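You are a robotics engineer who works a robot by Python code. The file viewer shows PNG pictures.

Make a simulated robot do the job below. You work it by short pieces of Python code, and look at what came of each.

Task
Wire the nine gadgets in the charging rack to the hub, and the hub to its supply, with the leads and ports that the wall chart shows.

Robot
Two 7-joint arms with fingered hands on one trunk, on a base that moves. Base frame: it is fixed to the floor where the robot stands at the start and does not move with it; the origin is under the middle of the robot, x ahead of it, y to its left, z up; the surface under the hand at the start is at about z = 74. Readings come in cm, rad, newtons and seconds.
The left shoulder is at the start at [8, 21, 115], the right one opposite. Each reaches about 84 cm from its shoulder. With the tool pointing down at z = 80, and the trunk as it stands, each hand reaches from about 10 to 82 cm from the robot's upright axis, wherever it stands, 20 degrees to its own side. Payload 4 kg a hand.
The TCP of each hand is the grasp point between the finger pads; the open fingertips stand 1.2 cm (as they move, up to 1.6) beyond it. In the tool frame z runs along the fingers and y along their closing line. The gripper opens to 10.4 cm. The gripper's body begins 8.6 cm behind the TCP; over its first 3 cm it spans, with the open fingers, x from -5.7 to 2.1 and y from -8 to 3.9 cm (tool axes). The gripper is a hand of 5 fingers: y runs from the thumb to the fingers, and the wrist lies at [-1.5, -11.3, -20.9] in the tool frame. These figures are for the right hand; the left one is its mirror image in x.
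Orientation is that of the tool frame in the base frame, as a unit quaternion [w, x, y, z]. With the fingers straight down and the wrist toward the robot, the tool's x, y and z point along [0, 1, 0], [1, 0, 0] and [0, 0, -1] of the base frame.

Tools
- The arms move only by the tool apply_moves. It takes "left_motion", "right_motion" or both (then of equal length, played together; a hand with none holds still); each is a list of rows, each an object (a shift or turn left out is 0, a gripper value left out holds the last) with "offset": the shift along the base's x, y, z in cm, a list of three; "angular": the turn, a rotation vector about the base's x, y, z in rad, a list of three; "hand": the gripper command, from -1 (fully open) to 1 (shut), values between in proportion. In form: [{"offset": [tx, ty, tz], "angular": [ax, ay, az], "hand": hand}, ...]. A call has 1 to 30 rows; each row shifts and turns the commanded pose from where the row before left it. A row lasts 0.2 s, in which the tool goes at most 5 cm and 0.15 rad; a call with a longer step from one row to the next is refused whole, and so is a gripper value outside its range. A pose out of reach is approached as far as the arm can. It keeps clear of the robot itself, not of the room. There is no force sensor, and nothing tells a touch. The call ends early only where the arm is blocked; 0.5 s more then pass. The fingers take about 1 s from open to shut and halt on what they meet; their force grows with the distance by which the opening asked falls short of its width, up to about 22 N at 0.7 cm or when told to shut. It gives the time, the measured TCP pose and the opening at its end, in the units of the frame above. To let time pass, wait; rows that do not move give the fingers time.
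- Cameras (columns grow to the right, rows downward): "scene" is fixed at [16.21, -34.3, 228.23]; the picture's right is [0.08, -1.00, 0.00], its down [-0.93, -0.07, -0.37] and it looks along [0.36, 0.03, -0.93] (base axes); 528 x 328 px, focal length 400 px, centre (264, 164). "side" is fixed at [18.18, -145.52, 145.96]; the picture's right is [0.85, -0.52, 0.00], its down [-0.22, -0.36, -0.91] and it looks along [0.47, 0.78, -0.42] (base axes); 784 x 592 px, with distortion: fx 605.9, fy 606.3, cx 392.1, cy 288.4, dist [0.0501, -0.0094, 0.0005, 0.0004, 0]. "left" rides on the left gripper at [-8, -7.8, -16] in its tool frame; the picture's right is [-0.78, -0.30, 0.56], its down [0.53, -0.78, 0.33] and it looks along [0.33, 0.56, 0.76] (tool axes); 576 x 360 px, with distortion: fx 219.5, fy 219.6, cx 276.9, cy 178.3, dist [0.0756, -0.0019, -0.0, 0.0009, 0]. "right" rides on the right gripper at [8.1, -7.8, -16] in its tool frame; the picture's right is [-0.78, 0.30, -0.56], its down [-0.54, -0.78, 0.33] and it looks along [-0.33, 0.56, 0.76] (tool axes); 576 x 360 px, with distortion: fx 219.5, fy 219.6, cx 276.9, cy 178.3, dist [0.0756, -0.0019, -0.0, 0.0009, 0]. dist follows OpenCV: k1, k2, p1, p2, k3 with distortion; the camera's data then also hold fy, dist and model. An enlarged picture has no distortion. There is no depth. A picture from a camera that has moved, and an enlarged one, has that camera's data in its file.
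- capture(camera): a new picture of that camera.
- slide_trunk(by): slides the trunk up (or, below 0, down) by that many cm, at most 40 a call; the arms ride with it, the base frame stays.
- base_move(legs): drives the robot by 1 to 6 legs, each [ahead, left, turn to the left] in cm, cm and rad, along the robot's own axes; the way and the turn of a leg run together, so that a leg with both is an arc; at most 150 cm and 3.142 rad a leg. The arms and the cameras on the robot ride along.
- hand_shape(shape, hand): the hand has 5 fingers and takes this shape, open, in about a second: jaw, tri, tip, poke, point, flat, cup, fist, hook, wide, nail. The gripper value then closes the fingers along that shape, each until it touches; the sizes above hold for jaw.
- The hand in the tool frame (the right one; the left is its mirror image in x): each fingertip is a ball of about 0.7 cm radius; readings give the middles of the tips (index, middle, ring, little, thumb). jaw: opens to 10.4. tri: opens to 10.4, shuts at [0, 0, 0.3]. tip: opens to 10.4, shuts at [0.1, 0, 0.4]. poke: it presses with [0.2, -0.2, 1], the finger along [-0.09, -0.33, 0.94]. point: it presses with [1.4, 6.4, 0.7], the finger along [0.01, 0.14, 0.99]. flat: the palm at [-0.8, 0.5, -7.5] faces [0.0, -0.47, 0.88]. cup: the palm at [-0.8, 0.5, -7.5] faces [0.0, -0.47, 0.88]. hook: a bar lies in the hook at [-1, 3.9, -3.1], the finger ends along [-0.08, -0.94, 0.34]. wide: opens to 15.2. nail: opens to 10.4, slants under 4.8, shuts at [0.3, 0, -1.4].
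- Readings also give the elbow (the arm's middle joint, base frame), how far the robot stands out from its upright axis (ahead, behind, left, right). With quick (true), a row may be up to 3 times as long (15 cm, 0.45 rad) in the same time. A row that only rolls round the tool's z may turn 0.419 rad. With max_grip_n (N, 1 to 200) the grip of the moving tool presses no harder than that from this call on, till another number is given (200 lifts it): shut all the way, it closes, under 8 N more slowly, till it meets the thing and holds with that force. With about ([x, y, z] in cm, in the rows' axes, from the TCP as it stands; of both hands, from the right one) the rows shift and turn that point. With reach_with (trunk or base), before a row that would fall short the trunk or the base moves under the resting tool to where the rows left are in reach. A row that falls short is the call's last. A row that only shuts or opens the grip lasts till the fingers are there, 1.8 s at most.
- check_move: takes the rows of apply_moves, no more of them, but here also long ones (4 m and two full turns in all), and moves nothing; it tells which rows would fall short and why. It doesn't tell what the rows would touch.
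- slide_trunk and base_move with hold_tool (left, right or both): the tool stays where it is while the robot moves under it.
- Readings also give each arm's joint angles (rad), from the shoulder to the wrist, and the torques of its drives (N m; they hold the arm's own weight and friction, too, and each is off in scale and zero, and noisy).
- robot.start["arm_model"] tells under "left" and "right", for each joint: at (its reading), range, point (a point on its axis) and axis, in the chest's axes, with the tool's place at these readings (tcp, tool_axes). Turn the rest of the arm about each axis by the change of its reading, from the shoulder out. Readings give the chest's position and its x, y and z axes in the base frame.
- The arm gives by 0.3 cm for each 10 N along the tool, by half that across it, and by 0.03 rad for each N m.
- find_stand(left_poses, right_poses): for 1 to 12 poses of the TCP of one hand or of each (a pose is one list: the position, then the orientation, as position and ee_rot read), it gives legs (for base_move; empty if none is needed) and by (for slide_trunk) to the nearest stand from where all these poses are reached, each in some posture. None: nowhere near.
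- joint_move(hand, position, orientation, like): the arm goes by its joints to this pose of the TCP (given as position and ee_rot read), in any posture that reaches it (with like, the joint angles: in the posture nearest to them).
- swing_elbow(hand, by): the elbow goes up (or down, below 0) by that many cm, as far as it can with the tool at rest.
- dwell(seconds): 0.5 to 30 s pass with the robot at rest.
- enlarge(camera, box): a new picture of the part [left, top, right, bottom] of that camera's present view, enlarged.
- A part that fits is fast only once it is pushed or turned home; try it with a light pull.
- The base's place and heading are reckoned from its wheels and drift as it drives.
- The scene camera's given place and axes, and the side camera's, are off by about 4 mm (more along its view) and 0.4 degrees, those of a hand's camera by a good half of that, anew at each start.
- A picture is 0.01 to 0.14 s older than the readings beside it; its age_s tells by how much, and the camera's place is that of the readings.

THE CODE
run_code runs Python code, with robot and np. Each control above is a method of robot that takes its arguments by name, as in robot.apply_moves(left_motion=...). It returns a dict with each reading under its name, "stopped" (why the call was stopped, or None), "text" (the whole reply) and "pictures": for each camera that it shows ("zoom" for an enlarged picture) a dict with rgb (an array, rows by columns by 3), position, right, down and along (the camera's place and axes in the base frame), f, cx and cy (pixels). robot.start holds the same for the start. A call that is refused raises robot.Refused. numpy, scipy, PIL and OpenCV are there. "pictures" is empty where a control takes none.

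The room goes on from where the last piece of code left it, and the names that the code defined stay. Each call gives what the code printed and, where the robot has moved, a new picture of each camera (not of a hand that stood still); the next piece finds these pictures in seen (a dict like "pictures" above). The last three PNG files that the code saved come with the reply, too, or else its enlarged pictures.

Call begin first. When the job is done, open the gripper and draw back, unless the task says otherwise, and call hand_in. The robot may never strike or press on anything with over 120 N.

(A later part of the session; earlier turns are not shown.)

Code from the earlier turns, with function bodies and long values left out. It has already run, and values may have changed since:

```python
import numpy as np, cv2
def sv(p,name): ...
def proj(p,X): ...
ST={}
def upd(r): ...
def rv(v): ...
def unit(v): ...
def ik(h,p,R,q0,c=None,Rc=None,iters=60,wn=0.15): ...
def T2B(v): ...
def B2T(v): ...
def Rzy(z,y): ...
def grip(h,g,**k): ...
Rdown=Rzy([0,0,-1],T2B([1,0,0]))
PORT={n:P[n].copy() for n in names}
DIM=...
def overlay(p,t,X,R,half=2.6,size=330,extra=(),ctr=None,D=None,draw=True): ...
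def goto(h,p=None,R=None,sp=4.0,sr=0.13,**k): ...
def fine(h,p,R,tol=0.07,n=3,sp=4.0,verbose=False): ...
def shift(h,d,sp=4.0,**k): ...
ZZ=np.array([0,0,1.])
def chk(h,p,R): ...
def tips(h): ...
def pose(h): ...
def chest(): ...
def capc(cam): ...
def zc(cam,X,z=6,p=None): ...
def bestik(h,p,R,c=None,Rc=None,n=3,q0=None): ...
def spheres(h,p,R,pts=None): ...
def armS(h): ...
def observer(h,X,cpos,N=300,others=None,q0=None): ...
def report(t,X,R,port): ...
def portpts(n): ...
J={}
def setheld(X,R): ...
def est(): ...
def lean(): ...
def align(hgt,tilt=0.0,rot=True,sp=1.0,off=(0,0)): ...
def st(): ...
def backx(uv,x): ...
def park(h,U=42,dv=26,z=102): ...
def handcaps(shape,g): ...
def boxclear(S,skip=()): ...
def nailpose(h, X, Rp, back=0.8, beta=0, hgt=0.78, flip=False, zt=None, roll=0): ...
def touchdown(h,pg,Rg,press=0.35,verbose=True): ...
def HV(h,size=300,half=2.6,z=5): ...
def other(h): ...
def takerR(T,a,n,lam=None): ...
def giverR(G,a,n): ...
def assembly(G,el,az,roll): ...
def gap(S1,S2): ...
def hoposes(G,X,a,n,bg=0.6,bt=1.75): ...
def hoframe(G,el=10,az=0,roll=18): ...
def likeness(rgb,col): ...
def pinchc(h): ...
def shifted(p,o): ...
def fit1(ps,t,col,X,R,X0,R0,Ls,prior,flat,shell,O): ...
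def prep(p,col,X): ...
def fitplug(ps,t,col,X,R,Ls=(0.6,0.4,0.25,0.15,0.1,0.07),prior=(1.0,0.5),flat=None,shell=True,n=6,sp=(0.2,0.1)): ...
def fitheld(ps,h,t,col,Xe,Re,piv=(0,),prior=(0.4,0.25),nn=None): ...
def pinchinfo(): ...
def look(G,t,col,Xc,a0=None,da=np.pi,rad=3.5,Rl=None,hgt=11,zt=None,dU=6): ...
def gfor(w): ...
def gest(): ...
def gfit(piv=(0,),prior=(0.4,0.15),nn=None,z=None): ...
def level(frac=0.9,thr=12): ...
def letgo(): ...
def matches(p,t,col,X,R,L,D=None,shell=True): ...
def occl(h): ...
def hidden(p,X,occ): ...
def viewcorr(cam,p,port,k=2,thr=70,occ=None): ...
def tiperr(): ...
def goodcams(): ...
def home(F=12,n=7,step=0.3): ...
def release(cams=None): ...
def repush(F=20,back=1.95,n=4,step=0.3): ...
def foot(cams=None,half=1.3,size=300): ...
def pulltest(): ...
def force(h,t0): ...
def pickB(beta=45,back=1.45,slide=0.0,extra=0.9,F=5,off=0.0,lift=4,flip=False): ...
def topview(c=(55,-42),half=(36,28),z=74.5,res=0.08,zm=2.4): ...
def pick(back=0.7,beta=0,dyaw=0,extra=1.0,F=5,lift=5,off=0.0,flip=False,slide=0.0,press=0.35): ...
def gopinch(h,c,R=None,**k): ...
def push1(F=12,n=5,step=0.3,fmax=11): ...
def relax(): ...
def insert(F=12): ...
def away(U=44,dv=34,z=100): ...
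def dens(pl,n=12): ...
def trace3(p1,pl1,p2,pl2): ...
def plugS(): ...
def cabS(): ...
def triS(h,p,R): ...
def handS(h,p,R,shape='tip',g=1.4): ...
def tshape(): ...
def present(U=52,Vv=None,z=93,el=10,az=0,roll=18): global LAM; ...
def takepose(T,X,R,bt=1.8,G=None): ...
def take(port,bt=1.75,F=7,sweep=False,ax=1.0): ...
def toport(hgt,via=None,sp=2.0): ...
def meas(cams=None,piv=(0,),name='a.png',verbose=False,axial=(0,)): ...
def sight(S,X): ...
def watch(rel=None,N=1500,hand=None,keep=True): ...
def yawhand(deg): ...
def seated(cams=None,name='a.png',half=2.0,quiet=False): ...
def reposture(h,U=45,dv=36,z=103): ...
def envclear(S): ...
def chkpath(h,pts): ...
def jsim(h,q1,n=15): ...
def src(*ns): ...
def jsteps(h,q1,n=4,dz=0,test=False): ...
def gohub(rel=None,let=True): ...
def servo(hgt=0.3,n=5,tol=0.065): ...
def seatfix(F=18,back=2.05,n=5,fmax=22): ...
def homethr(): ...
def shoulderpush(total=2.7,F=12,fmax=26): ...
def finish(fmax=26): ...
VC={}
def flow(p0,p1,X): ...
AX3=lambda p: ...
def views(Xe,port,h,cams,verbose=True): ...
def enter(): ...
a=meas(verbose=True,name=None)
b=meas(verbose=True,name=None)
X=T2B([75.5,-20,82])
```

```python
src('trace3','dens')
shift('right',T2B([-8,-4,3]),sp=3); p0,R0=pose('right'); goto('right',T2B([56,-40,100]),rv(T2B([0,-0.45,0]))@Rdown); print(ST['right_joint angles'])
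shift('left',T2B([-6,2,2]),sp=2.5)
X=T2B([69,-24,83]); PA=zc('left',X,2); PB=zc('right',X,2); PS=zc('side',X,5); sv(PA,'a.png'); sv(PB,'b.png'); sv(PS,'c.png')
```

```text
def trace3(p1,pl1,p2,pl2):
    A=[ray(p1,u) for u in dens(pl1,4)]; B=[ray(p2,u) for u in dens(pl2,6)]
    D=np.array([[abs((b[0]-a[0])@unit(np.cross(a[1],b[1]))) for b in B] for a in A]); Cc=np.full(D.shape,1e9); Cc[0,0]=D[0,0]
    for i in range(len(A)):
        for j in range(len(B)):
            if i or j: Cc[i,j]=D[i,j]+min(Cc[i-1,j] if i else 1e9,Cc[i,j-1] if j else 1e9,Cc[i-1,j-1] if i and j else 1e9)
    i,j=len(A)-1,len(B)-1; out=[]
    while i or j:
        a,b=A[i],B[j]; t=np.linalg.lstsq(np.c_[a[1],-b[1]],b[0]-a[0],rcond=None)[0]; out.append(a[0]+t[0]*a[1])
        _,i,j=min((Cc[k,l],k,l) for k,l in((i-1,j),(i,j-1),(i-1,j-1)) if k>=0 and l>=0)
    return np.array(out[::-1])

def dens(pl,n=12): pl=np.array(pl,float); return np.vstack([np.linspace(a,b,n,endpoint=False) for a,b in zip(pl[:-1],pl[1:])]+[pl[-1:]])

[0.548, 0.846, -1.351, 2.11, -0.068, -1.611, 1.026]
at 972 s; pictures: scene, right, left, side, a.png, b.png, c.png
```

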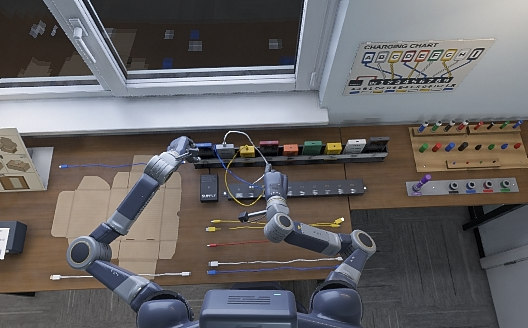

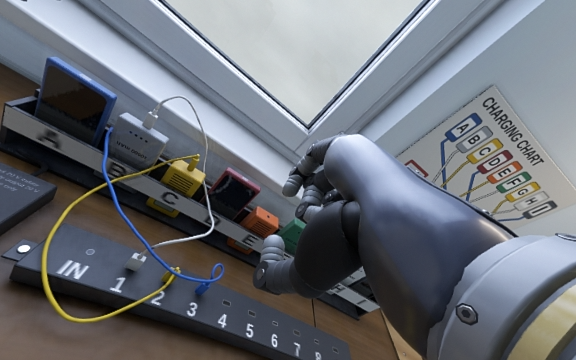

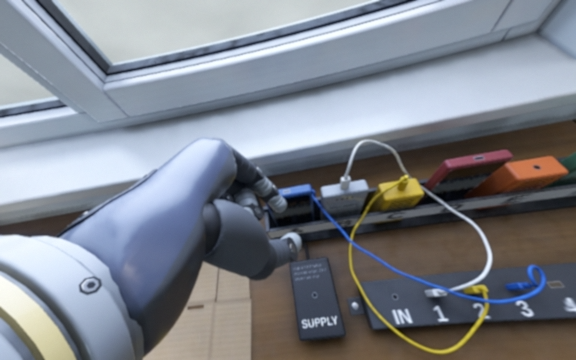

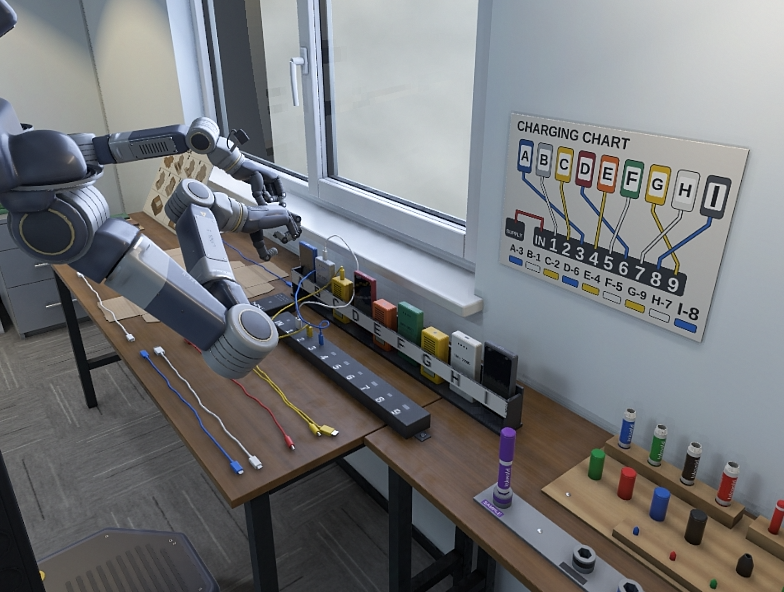

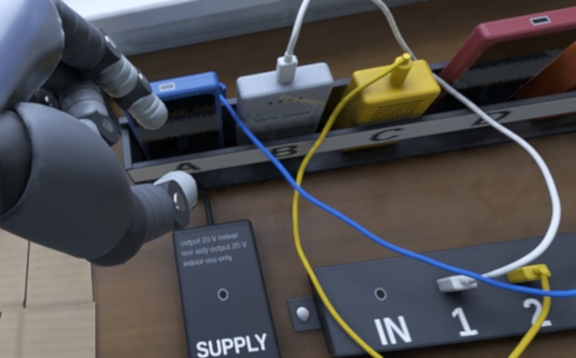

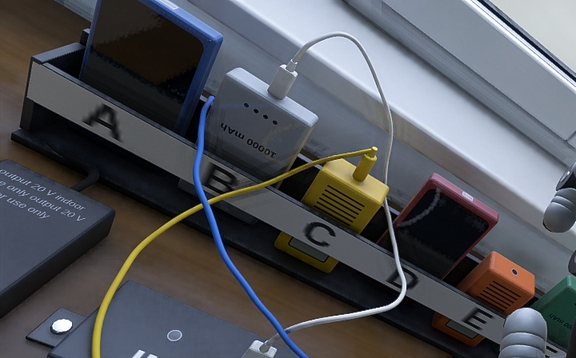

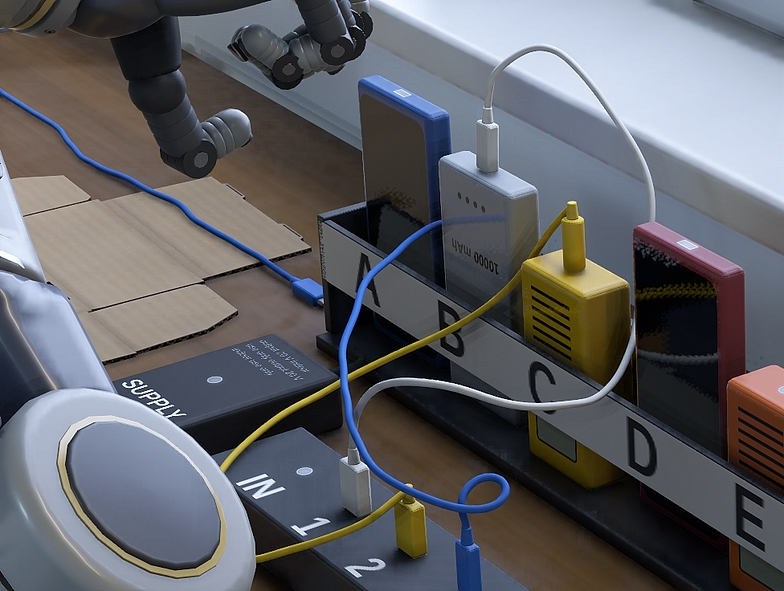

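```python
CB=trace3(PA,[(222,97),(240,120),(265,148),(290,178),(300,192),(335,212),(385,243),(440,266),(490,282),(540,292)],PS,[(441,222),(415,236),(385,262),(366,282),(352,320),(343,350),(345,395),(356,440),(385,475),(420,496)])
CY=trace3(PA,[(405,60),(370,80),(340,104),(312,150),(297,190),(297,240),(315,285),(345,325),(380,357)],PS,[(570,208),(540,250),(500,298),(430,338),(345,380),(290,412),(245,442),(222,470)])
print(np.array([B2T(x) for x in CB[::4]]).round(1)); print(np.array([B2T(x) for x in CY[::5]]).round(1))
im=PB['rgb'].copy()
for x in np.vstack([CB,CY]): u=proj(PB,x); cv2.circle(im,(int(u[0]),int(u[1])),1,(255,0,0),-1)
sv(im,'a.png')
```

```text
[[ 75.9 -19.8  84.4]
 [ 73.5 -20.9  84.5]
 [ 72.2 -21.6  84.6]
 [ 70.3 -22.5  84.4]
 [ 68.8 -23.3  84.2]
 [ 67.6 -24.1  84.1]
 [ 65.7 -26.2  84. ]
 [ 64.6 -27.6  83.6]
 [ 63.5 -29.   83.4]
 [ 62.2 -31.2  83.1]
 [ 60.9 -33.7  83.2]
 [ 61.  -34.3  81.9]
 [ 60.3 -36.3  81.9]
 [ 60.1 -37.4  81.1]
 [ 60.1 -37.9  80.3]]
[[ 74.7 -31.7  88.4]
 [ 74.5 -29.9  86.1]
 [ 73.7 -27.9  83.4]
 [ 71.8 -26.   81.4]
 [ 68.3 -24.   79.5]
 [ 65.7 -23.4  78.5]
 [ 62.4 -23.8  78.1]
 [ 59.6 -25.2  78.1]
 [ 57.9 -26.5  78. ]]
at 972 s; pictures: a.png
```

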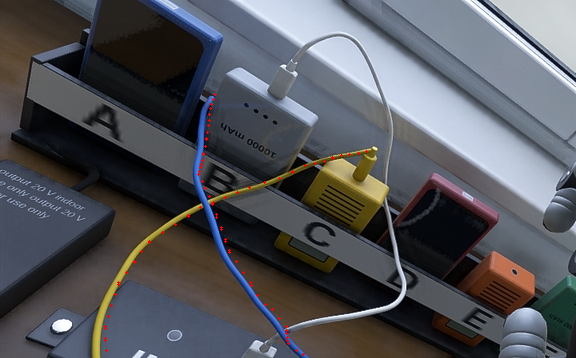

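```python
shift('right',T2B([-4,-6,0]),sp=3)
c=T2B([68.6,-23.3,84.25]); d=unit(T2B([0.86,0.5,0])); y=T2B([0.5,-0.86,0]); b=np.radians(15)
Rc_=Rzy(-np.cos(b)*ZZ+np.sin(b)*d,y); pc_=c-Rc_@[0,0,0.25]
S=handS('left',pc_,Rc_,'tri',2.0); print(boxclear(S),'plugs',gap(S,plugS()),'yellow',gap(S,(CY,np.full(len(CY),0.2))))
pre=pc_-8*Rc_[:,2]; print(chkpath('left',[(pre+[0,0,4],Rc_),(pc_,Rc_)]))
upd(robot.hand_shape(shape='tri',hand='left')); grip('left',0.5)
goto('left',pre+[0,0,4],Rc_,sp=3); goto('left',pc_-2.5*Rc_[:,2],Rc_,sp=2); print(ST['left_joint angles'])
sv(np.hstack([overlay(zc(k,c,4),'C',c,Rc_,half=4,size=330,draw=False,ctr=c,extra=[c]+list(tips('left'))) for k in('left','right','side')]),'a.png')
```

```text
{'B': 2.02, 'rack': 2.22, 'C': 2.32, 'A': 4.09} plugs 1.8953305717495055 yellow 2.6708948185037933
every row is in reach
[0.536, 1.311, -1.616, 1.234, 1.351, -0.754, -0.435]
at 981 s; pictures: scene, right, left, side, a.png
```

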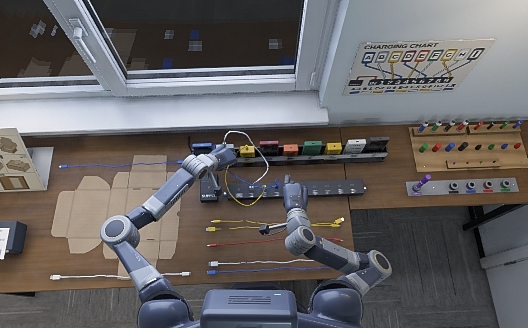

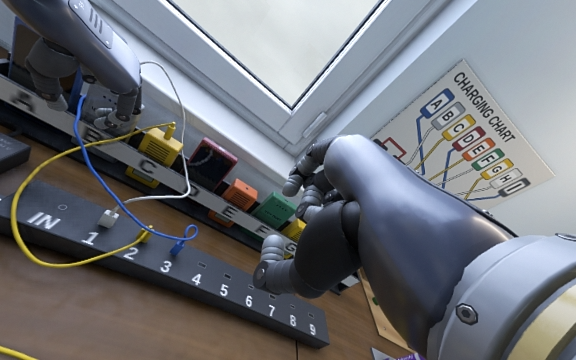

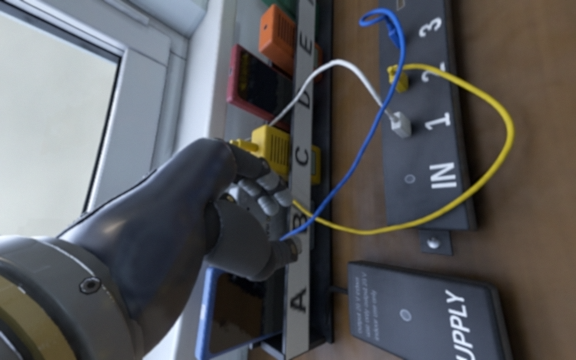

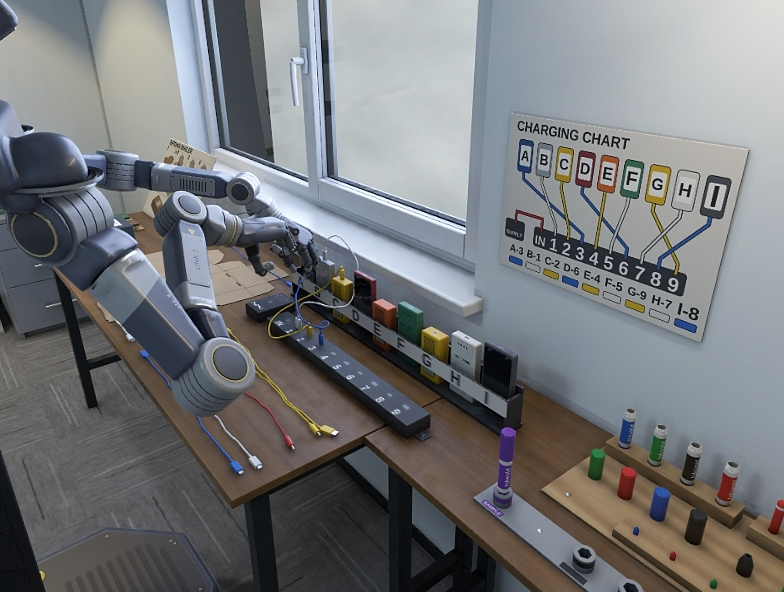

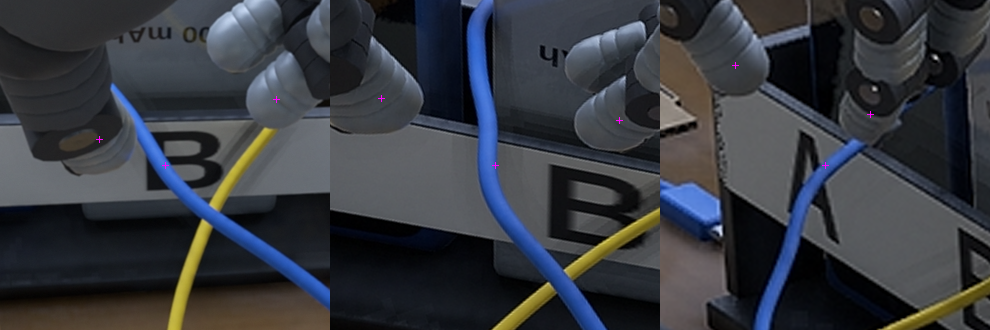

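```python
fine('left',pc_+0.15*Rc_[:,2],Rc_,n=1,sp=1); grip('left',1.0,max_grip_n=6); upd(robot.dwell(seconds=0.5)); print(ST['left_opening'],ST['left_fingertips'])
a=np.hstack([overlay(zc(k,c,4),'C',c,Rc_,half=4,size=330,draw=False,ctr=c) for k in('left','right','side')])
shift('left',T2B([0.5,0.5,7]),sp=0.8); c2=pinchc('left')+T2B([3,1,-3])
b=np.hstack([overlay(zc(k,c2,3 if k!='side' else 6),'C',c,Rc_,half=8,size=330,draw=False,ctr=c2) for k in('left','right','side')]); sv(np.vstack([a,b]),'a.png')
```

```text
0.01 [[-0.93, 0.2, 0.43], [0.94, 0.28, 0.42], [2.47, -0.68, -6.25], [3.54, -0.77, -6.81], [-0.02, -0.89, 0.4]]
at 988 s; pictures: scene, left, side, a.png
```

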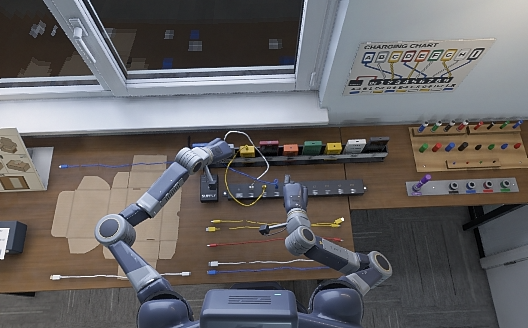

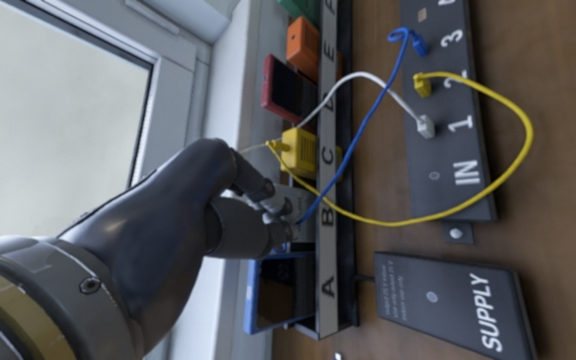

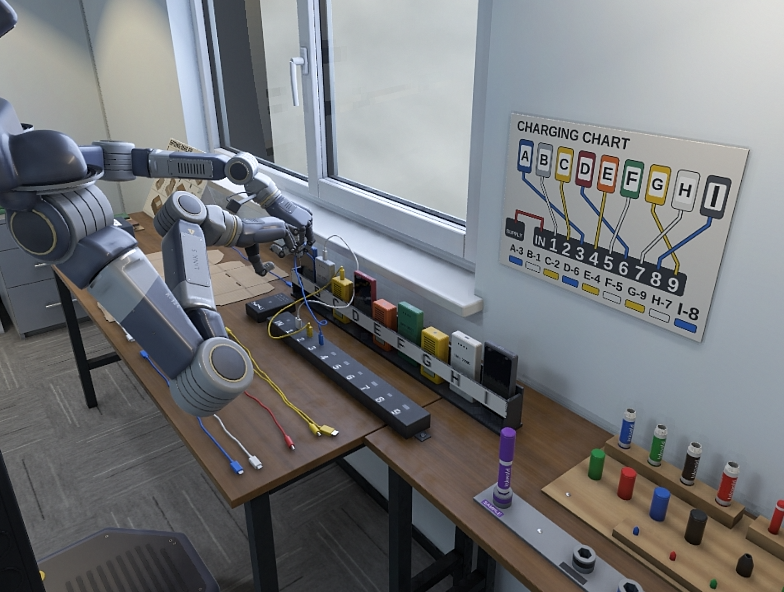

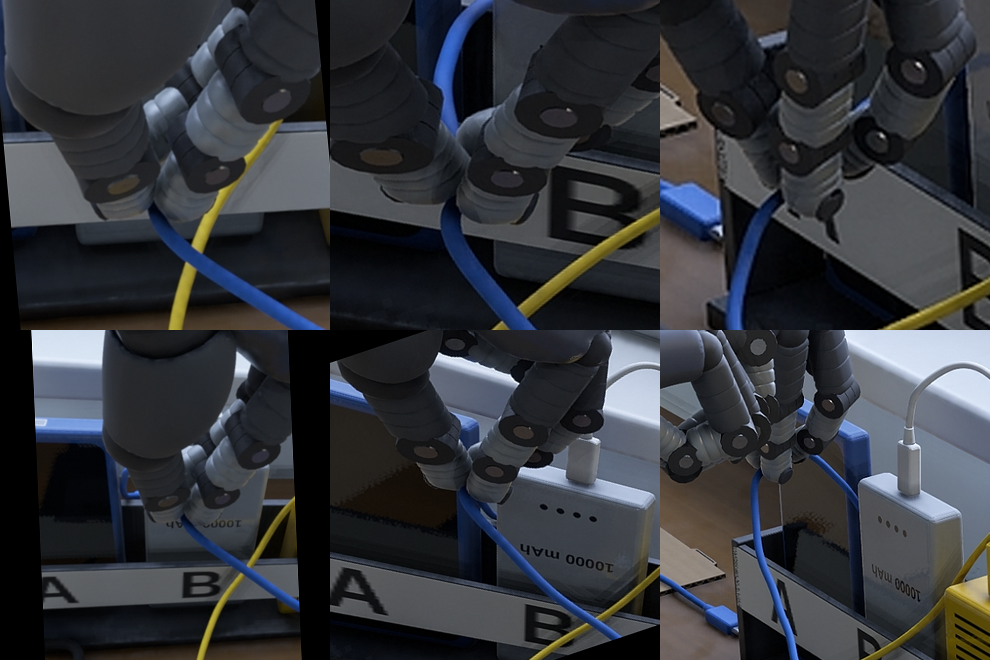

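```python
t0=np.array(ST['left_joint torques'])
shift('left',T2B([1.0,0.5,4.5]),sp=0.7); print(force('left',t0)); c2=pinchc('left')+T2B([3,1,-6])
a=np.hstack([overlay(zc(k,c2,3 if k!='side' else 6),'C',c,Rc_,half=8,size=330,draw=False,ctr=c2) for k in('left','right','side')])
shift('left',T2B([0,0,4.5]),sp=0.7); print(force('left',t0)); c2=pinchc('left')+T2B([3,1,-7])
b=np.hstack([overlay(zc(k,c2,3 if k!='side' else 6),'C',c,Rc_,half=8,size=330,draw=False,ctr=c2) for k in('left','right','side')]); sv(np.vstack([a,b]),'a.png')
```

```text
[0.7 0.9 1.2]
[2.9 1.6 1.3]
at 993 s; pictures: scene, left, side, a.png
```

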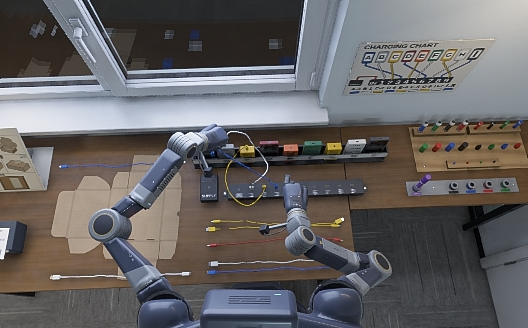

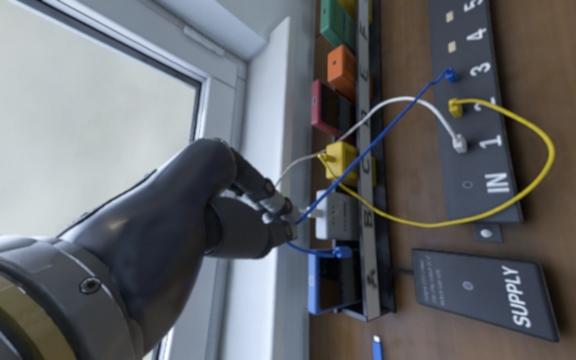

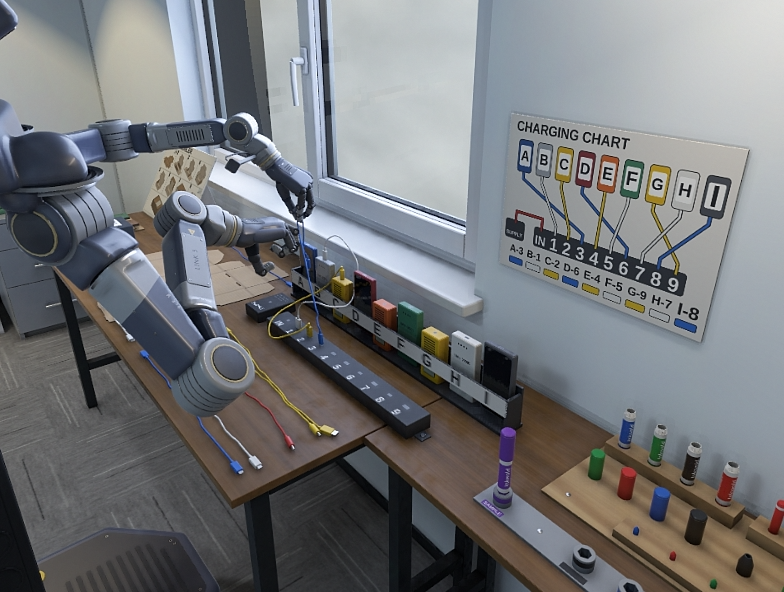

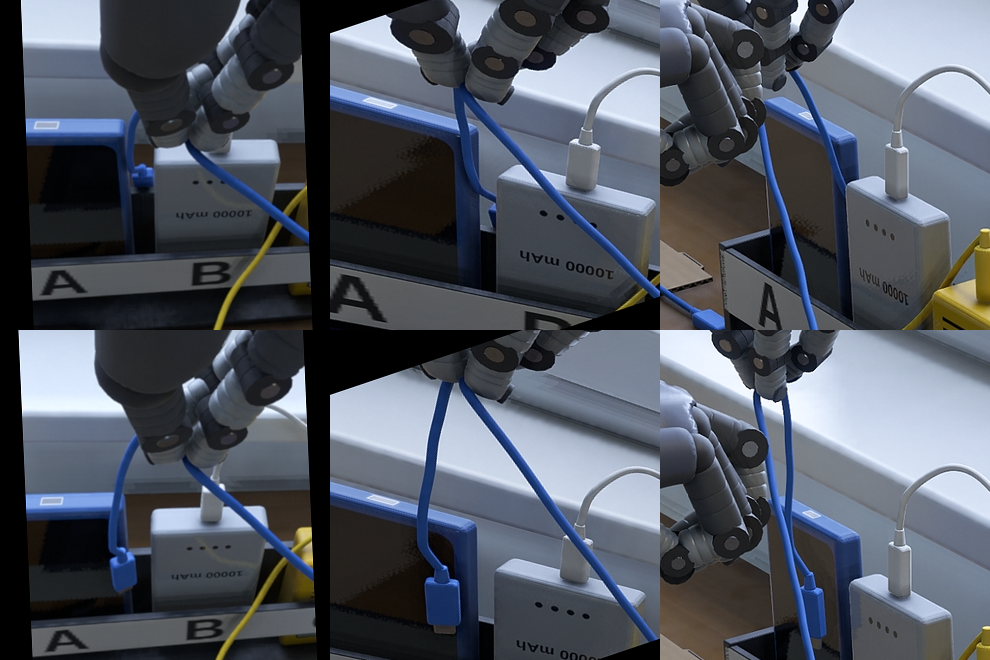

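```python
park('right',U=50,dv=36,z=102)
p0,R0=pose('left'); Rl=Rzy(-ZZ,T2B([0.7,-0.7,0]))
print(chkpath('left',[(T2B([60,-30,101]),R0),(T2B([45,-45,98]),Rl),(T2B([37.5,-51,90]),Rl),(T2B([37.5,-40,77]),Rl)]))
gopinch('left',T2B([62,-28,101]),sp=1.5); gopinch('left',T2B([46,-42,98]),Rl,sp=2); gopinch('left',T2B([38,-50,91]),Rl,sp=1.5); upd(robot.dwell(seconds=1.5)); print(ST['left_joint angles'])
c2=pinchc('left')-[0,0,11]
sv(np.hstack([overlay(zc(k,c2,3 if k in('left','right') else 6),'C',c,Rc_,half=8,size=330,draw=False,ctr=c2,extra=[T2B([37,-50,74.1])]) for k in('left','right','side')]),'a.png')
```

```text
every row is in reach
[-0.133, 1.445, -1.696, 1.799, 0.799, -1.241, 1.278]
at 1005 s; pictures: scene, right, left, side, a.png
```

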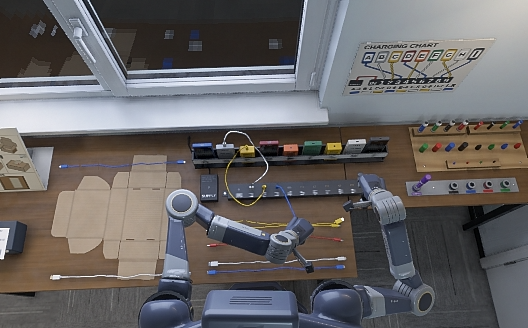

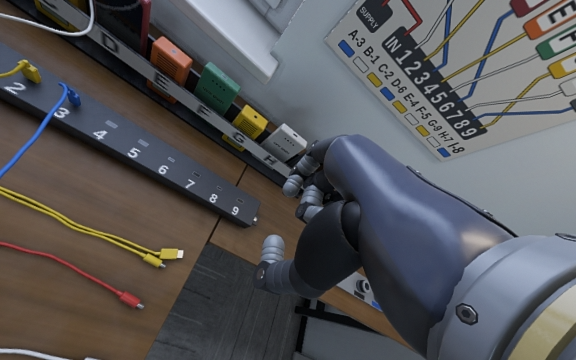

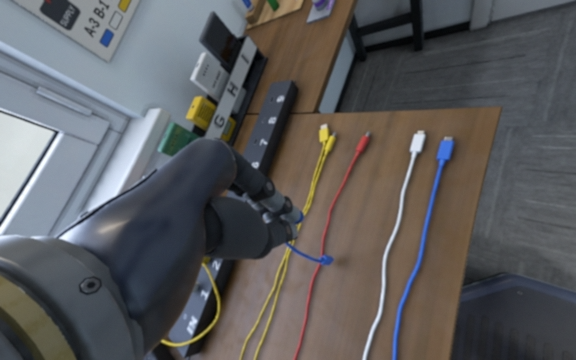

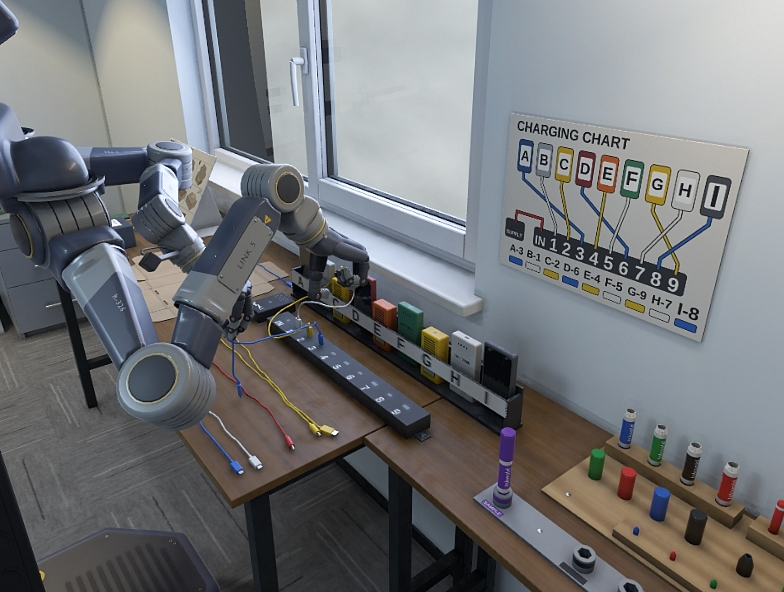

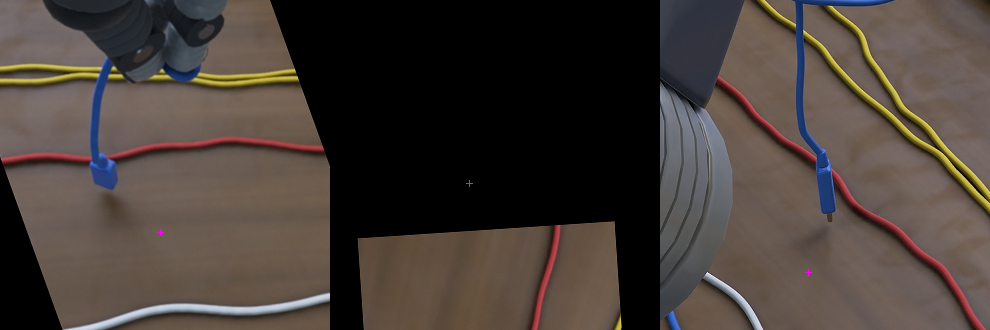

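```python
Rl=Rzy(-ZZ,T2B([0.26,-0.96,0]))
print(chkpath('left',[(T2B([36,-53,91]),Rl),(T2B([35.5,-41,77]),Rl)]))
gopinch('left',T2B([35.5,-53,91]),Rl,sp=1,sr=0.06); upd(robot.dwell(seconds=1.5)); c2=pinchc('left')-[0,0,12]
a=np.hstack([overlay(zc(k,c2,3 if k in('left','right') else 6),'C',c,Rc_,half=8,size=330,draw=False,ctr=c2,extra=[T2B([37,-50,74.1])]) for k in('left','side')])
gopinch('left',T2B([35.5,-52,88]),Rl,sp=0.8);gopinch('left',T2B([35.3,-47,83.5]),Rl,sp=1); c2=T2B([37,-50,76])
b=np.hstack([overlay(zc(k,c2,2.5 if k in('left','right') else 6),'C',c,Rc_,half=8,size=330,draw=False,ctr=c2,extra=[T2B([37,-50,74.1])]) for k in('left','side')]); sv(np.vstack([a,b]),'a.png')
```

```text
every row is in reach
at 1013 s; pictures: scene, left, side, a.png
```

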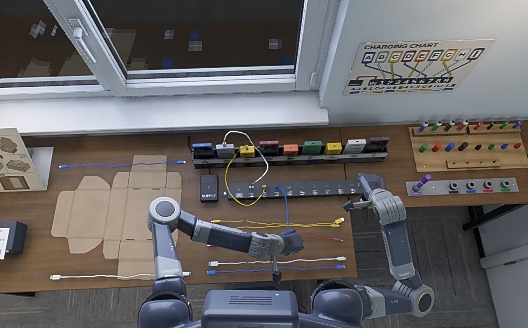

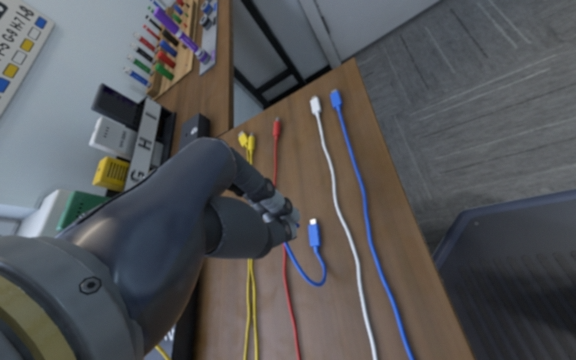

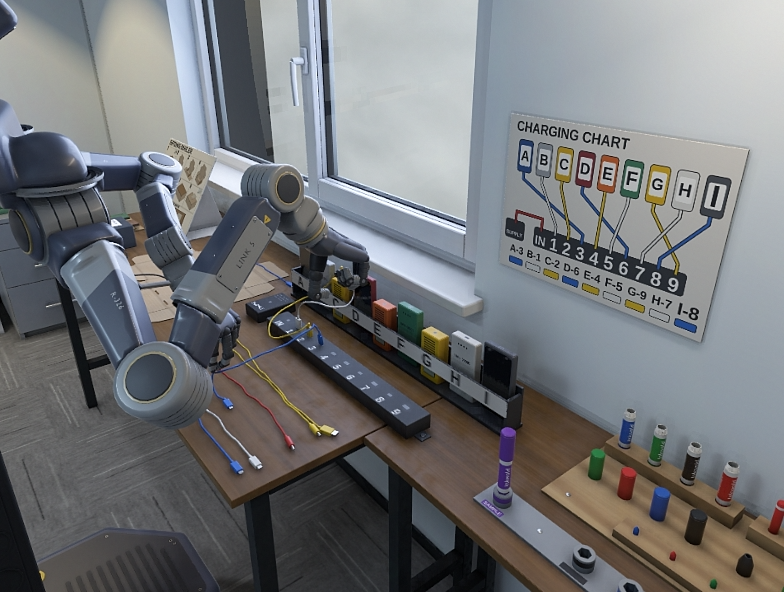

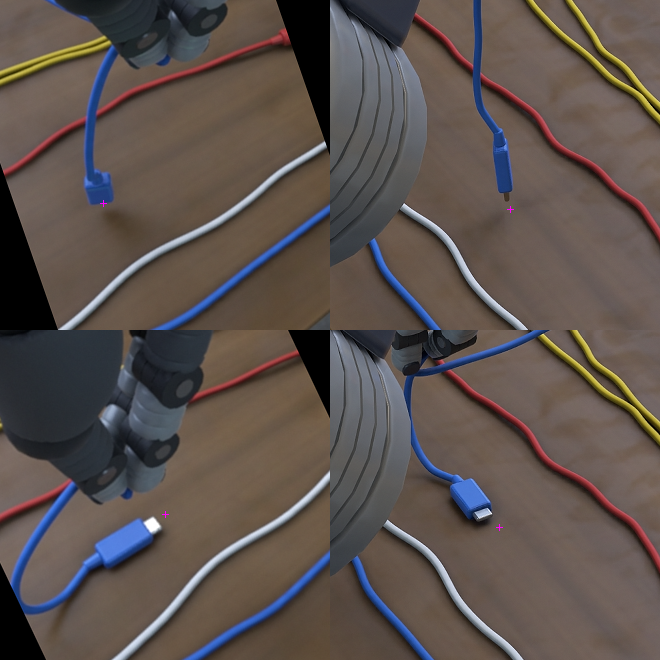

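```python
gopinch('left',T2B([38,-40.5,78]),Rl,sp=1.2); grip('left',0.4); shift('left',[0,0,10],sp=2)
goto('left',T2B([48,-10,100]),rv([0,0,-0.5])@Rdown); park('left',U=48,dv=33,z=100); print(ST['left_joint angles'])
im=look('right','C','blue',T2B([36.8,-48,74.4]),a0=T2B([0,-1,0]),da=0.9,rad=3.5,dU=8); sv(im,'a.png'); print(ST['right_joint angles'])
```

```text
[1.557, 1.77, -1.59, 2.103, 1.346, -0.915, 0.677]
lying [ 36.53 -48.59  74.43] [-0.08 -1.   -0.  ] [105.]
coarse 1.17
[1.67, 0.775, -1.991, 2.225, 0.321, -1.26, 0.677]
at 1024 s; pictures: scene, right, left, side, a.png
```

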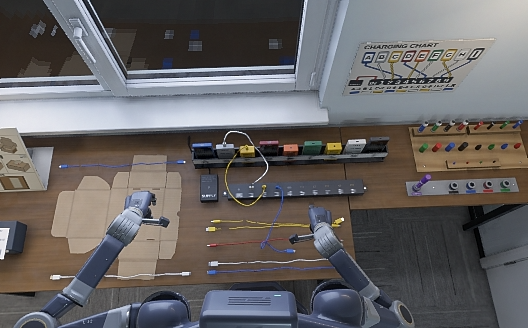

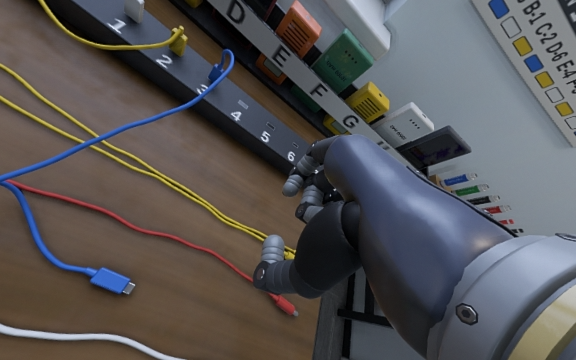

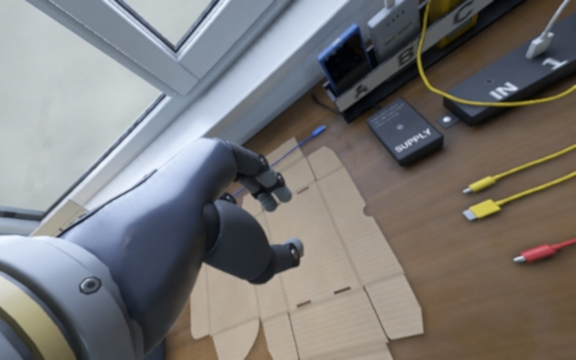

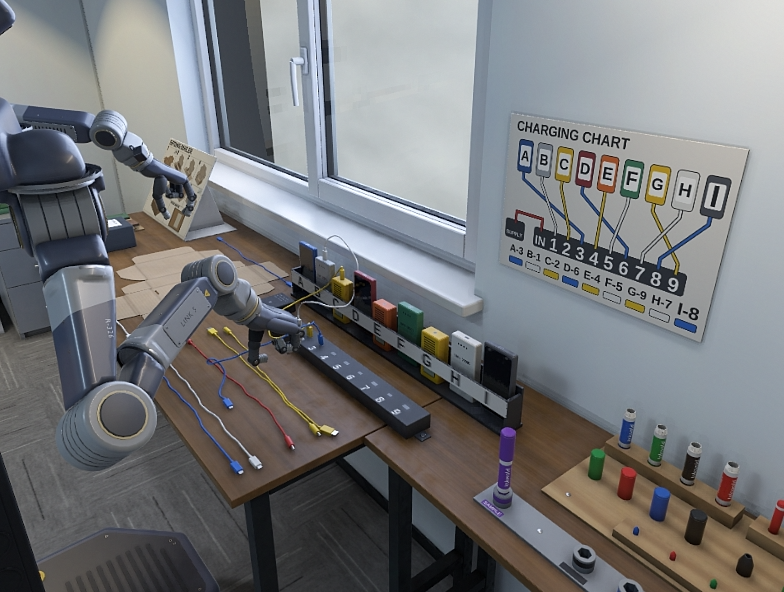

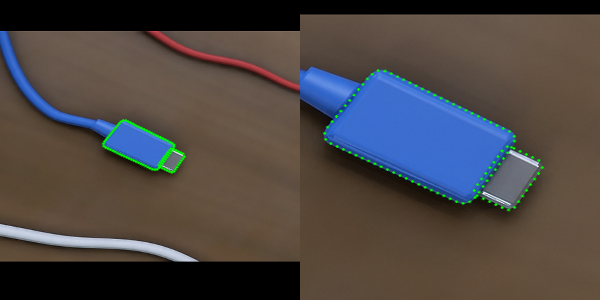

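```python
def push1(F=12,n=6,step=0.3,fmax=11):
    h=J['h']; sl=DIM[J['t']]['sl']; firm=False; t0=J['t0']; C=J['t']=='C'; nh=0
    for i in range(n+C):
        e,tl=tiperr()
        if not firm and e[2]<-0.25 and F: grip(h,1.0,max_grip_n=F); firm=True
        cor=np.clip(np.radians(tl)*1.8*0.7,-0.12,0.12)*(np.abs(tl)>1.5)
        shift(h,T2B([cor[0],cor[1],-step if sl+e[2]>0.1 else -0.2]),sp=0.16); f=force(h,t0); J['im']=meas(J['cams']); e2,tl=tiperr(); pc=(pinchc(h)-J['X'])@J['R']
        print('   gap',round(sl+e2[2],2),'f',f,'pinch',pc.round(2)); J['f']=f
        if np.abs(tl).max()>11 or np.abs(e2[:2]).max()>0.25 or J['s'].sum()<30: return False
        if C:
            nh+=sl+e2[2]<0.1
            if nh>1 or (e2[2]<-0.33 and (pc[2]>-1.1 or -f[2]>19)): break
        elif sl+e2[2]<0.1 or (e2[2]<-0.33 and (pc[2]>-1.1 or -f[2]>fmax)): break
    return bool(e2[2]<-0.3)
def seatfix(F=18,back=2.05,n=5,fmax=22):
    h=J['h']; X,R=J['X'],J['R']; p1,R1=pose(h)
    fine(h,p1+(X-back*R[:,2]-pinchc(h))-(R1@[0,0.1,0] if J['t']=='B' else 0),R1,n=1,sp=1); t0=np.array(ST[h+'_joint torques']); grip(h,1.0,max_grip_n=7)
    seated(name=None,quiet=True); log=[]; f=np.zeros(3); tl=np.degrees(B2T(J['R'][:,2])[:2]); shift(h,T2B([*np.clip(np.radians(tl)*1.5,-0.2,0.2),-0.15]),sp=0.13); grip(h,1.0,max_grip_n=F); seated(name=None,quiet=True)
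    for i in range(n):
        tl=np.degrees(B2T(J['R'][:,2])[:2]); cor=np.clip(np.radians(tl)*1.8,-0.2,0.2)*(np.abs(tl)>1.5)
        shift(h,T2B([cor[0],cor[1],-0.25]),sp=0.13); f=force(h,t0); seated(name=None,quiet=True); g=J['X'][2]-PORT[J['port']][2]; tl=np.degrees(B2T(J['R'][:,2])[:2]); log.append((round(-f[2]),round(float(g),2),tl.round().tolist()))
        if -f[2]>fmax or (-f[2]>14 and g<homethr() and np.abs(tl).max()<3) or pinchc(h)[2]-PORT[J['port']][2]<1.4: break
    print('   fix',log); shift(h,[0,0,float(np.clip(-f[2]*0.03,0.1,0.7))]); grip(h,0.58); return seated(name=None)
def shoulderpush(total=2.7,F=12,fmax=26):
    h=J['h']; X,R=J['X'],J['R']; p1,R1=pose(h); c=PORT[J['port']]+[0,0,X[2]-PORT[J['port']][2]+DIM[J['t']]['l']+0.65]
    o=viewcorr(h,capc(h),J['port'],occ=None); e=np.mean([x[1] for x in o],0) if o else np.zeros(3); e[2]=0
    c[:2]=0.75*c[:2]+0.25*(X-3*R[:,2])[:2]; c=c-e; thr=homethr()
    fine(h,p1+(c-pinchc(h))-R1@([0.05*(1 if h=='right' else -1),-0.05,0] if J['t']!='B' else [0,0.1,0]),R1,n=2,sp=1); t0=np.array(ST[h+'_joint torques']); grip(h,1.0,max_grip_n=5); d=0; log=[]; J['f']=np.zeros(3)
    cams=tuple(c for c in J['cams'] if c!=h); cams=cams if len(cams)>1 else J['cams']; nh=0
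    seated(cams,name=None,quiet=True); tl=np.degrees(B2T(J['R'][:,2])[:2]); cor=np.clip(np.radians(tl)*3*0.7,-0.3,0.3)*(np.abs(tl)>1.5); log.append(tl.round().tolist())
    if np.abs(tl).max()>9: print('   push aborted',log); return 0
    if np.abs(cor).max()>0.1: shift(h,T2B([cor[0],cor[1],0]),sp=0.17); cor=np.zeros(2)
    grip(h,1.0,max_grip_n=F)
    while d<total:
        stp=0.5 if d==0 else 0.3
        shift(h,T2B([cor[0],cor[1],-stp]),sp=0.17); d+=stp; f=force(h,t0); seated(cams,name=None,quiet=True)
        g=J['X'][2]-PORT[J['port']][2]; tl=np.degrees(B2T(J['R'][:,2])[:2]); cor=np.clip(np.radians(tl)*3*0.6,-0.2,0.2)*(np.abs(tl)>1.5); log.append((round(-f[2]),round(float(g),2),tl.round().tolist()))
        nh=nh+1 if g<thr else 0
        if np.abs(tl).max()>9.5 or J['s'].sum()<25 or -f[2]>fmax or pinchc(h)[2]-PORT[J['port']][2]<1.4 or (g<thr and np.abs(tl).max()<3.5 and (-f[2]>15 or nh>2)): break
    print('   push',log,'pinch z',round(pinchc(h)[2]-PORT[J['port']][2],2)); J['f']=f
    return d
def finish(fmax=26):
    h=J['h']; f=force(h,J['t0']); shift(h,[0,0,float(np.clip(-f[2]*0.03,0.05,0.7))]); grip(h,0.58 if J['t']!='B' else 0.55); shift(h,[0,0,0.6]); im=seated(name=None)
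    if J['t']!='C' and J['s'].sum()>50:
        d=shoulderpush(fmax=fmax); shift(h,[0,0,float(np.clip(-J['f'][2]*0.03,0.1,0.8))]); grip(h,0.55); im=seated(name=None)
    return im
def out():
    h=J['h']; m=1 if h=='right' else -1; side=-pose(h)[1][:,0]*m; side[2]=0
    shift(h,unit(side)*2.0+[0,0,1.2] if 'out' not in J else T2B(J['out']),sp=1); return seated(name=None)
im=pick(back=0.7)
if im is not None and ST['right_opening']>0.5:
    reposture('left'); p0,R0=pose('right'); goto('right',p0+T2B([5,0,4]),R0,sp=1.5,sr=0.08)
    b=present(U=52.5); sv(np.vstack([im,b]) if b is not None else im,'a.png')
print(ST['right_joint angles'],ST['left_joint angles'])
```

```text
clear {'hub': 15.58, 'rack': 29.68, 'E': 30.99, 'sup': 31.44}
right hand would fall short: row 1 (row 1: joint 3 at its end (1 is at the shoulder); short by 2.5 cm and 0.0 rad; another posture of the arm reaches the last pose; with reach_with the robot looks for a place from which the rows are in reach)
[1.504, 0.815, -2.553, 2.26, -0.22, -1.375, 1.36] [1.555, 1.77, -1.592, 2.103, 1.344, -0.915, 0.677]
at 1028 s; pictures: scene, right, side
```

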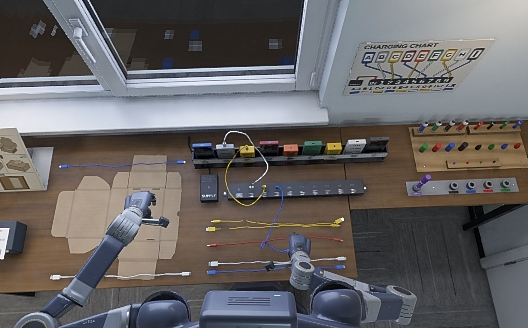

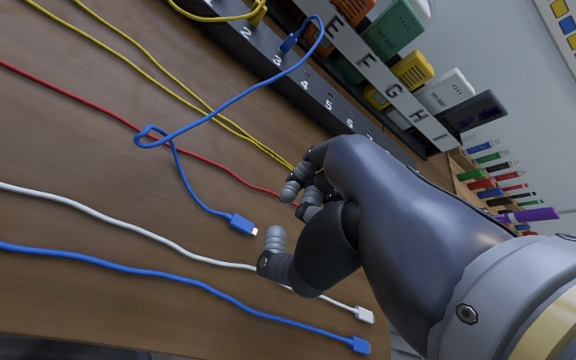

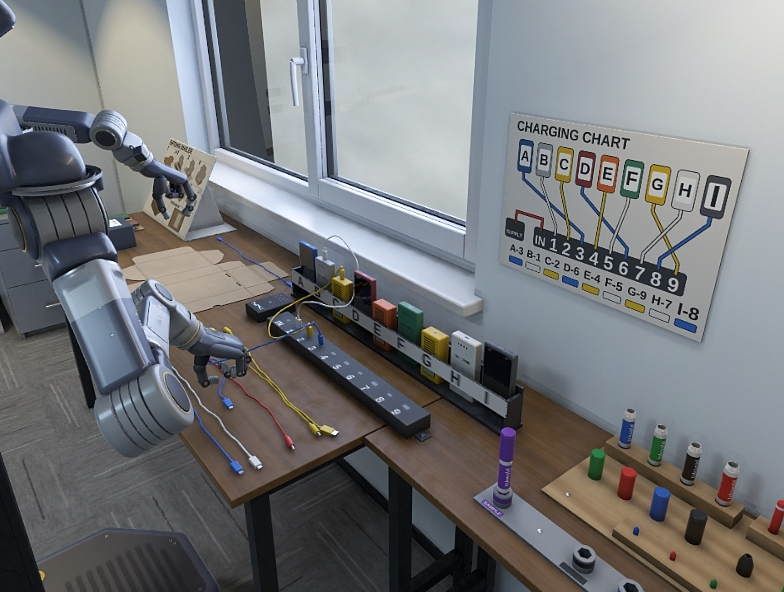

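```python
pg,Rg=nailpose('right',J['X'],J['R'],back=0.7)
sc,q,pts=bestik('right',pg,Rg,n=6,q0=ST['right_joint angles']); print(sc,q.round(2),B2T(pts[3]),B2T(ST['right_elbow']))
upd(robot.swing_elbow(hand='right',by=-6)); print(ST['right_joint angles'],B2T(ST['right_elbow']),chk('right',pg,Rg))
```

```text
-3.89839005655419 [ 1.17  0.95 -2.55  2.07 -0.21 -1.29  1.78] [ 23.44 -77.6  102.79] [ 14.52 -77.14  99.61]
[1.503, 0.813, -2.552, 2.258, -0.216, -1.377, 1.354] [ 14.52 -77.14  99.61] right hand would fall short: row 1 (row 1: joint 3 at its end (1 is at the shoulder); short by 2.6 cm and 0.0 rad; another posture of the arm reaches the last pose; with reach_with the robot looks for a place from which the rows are in reach)
at 1028 s; pictures: scene, side
```

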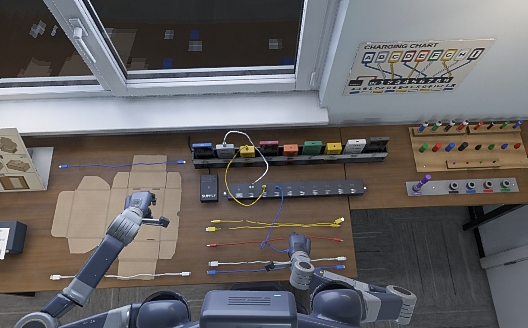

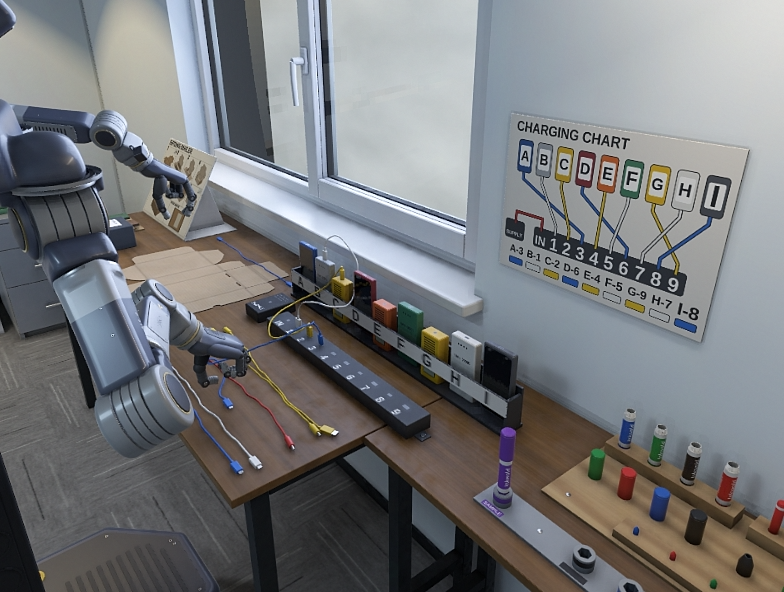

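```python
def reachmap(h,p,R,dus=(0,-4,-8,-12),dzs=(-10,-5,0,5),dv=0,q0=None):
    c,Rc=chest()
    for du in dus: print(du,[round(bestik(h,p,R,c+T2B([du,dv,dz]),Rc,n=2,q0=q0)[0],2) for dz in dzs])
reachmap('right',pg,Rg)
print(chest()[0])
# gadget A from further back?
Ri=takerR('left',-ZZ,T2B([-1,0,0])); reachmap('left',PORT['A']+[0,0,2.2],Ri)
```

```text
0 [0.2, 0.34, 0.39, 0.4]
-4 [0.29, 0.42, 0.54, 0.53]
-8 [0.39, 0.51, 0.66, 0.68]
-12 [0.51, 0.62, 0.76, 0.85]
[  9.89 -32.36 118.82]
0 [0.59, 0.68, 0.79, 0.83]
-4 [0.66, 0.65, 0.61, 0.52]
-8 [0.22, 0.2, 0.1, -9.22]
-12 [-13.2, -22.23, -13.26, -36.29]
at 1028 s; pictures: none, as the robot has not moved
```

```python
sc,q,pts=bestik('right',pg,Rg,n=2); print(sc,q.round(2),B2T(pts[3]))
q2,e,m,pts=ik('right',pg+T2B([2,-2,12]),Rg,q); print(q2.round(2),e,m,B2T(pts[3]))
shift('right',T2B([3,-3,8]),sp=3); print(ST['right_joint angles']); print(jsim('right',q2,8).round(1))
```

```text
0.3888134091299713 [ 0.68 -0.76 -0.48  2.06 -0.19 -0.74 -0.23] [ -3.69 -41.18  98.38]
[ 0.67 -0.52 -0.66  2.39 -0.27 -1.3  -0.11] 2.8422363242988146e-14 0.17467961263694365 [  0.5  -45.06  93.65]
[1.48, 0.883, -2.126, 2.428, 0.152, -1.499, 1.098]
[[ 39.3 -51.2  87.6  15.2 -77.9 100.7]
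 [ 43.9 -46.6  92.3  16.8 -73.4  96.1]
 [ 46.8 -44.2  96.4  17.1 -68.   92.4]
 [ 48.5 -43.7  98.8  16.1 -62.2  90. ]
 [ 48.9 -44.6  98.6  13.6 -56.6  88.9]
 [ 47.7 -46.2  95.8  10.  -51.6  89.2]
 [ 44.4 -48.   91.    5.5 -47.7  90.8]
 [ 38.6 -50.1  85.5   0.5 -45.1  93.6]]
at 1029 s; pictures: scene, right, side
```

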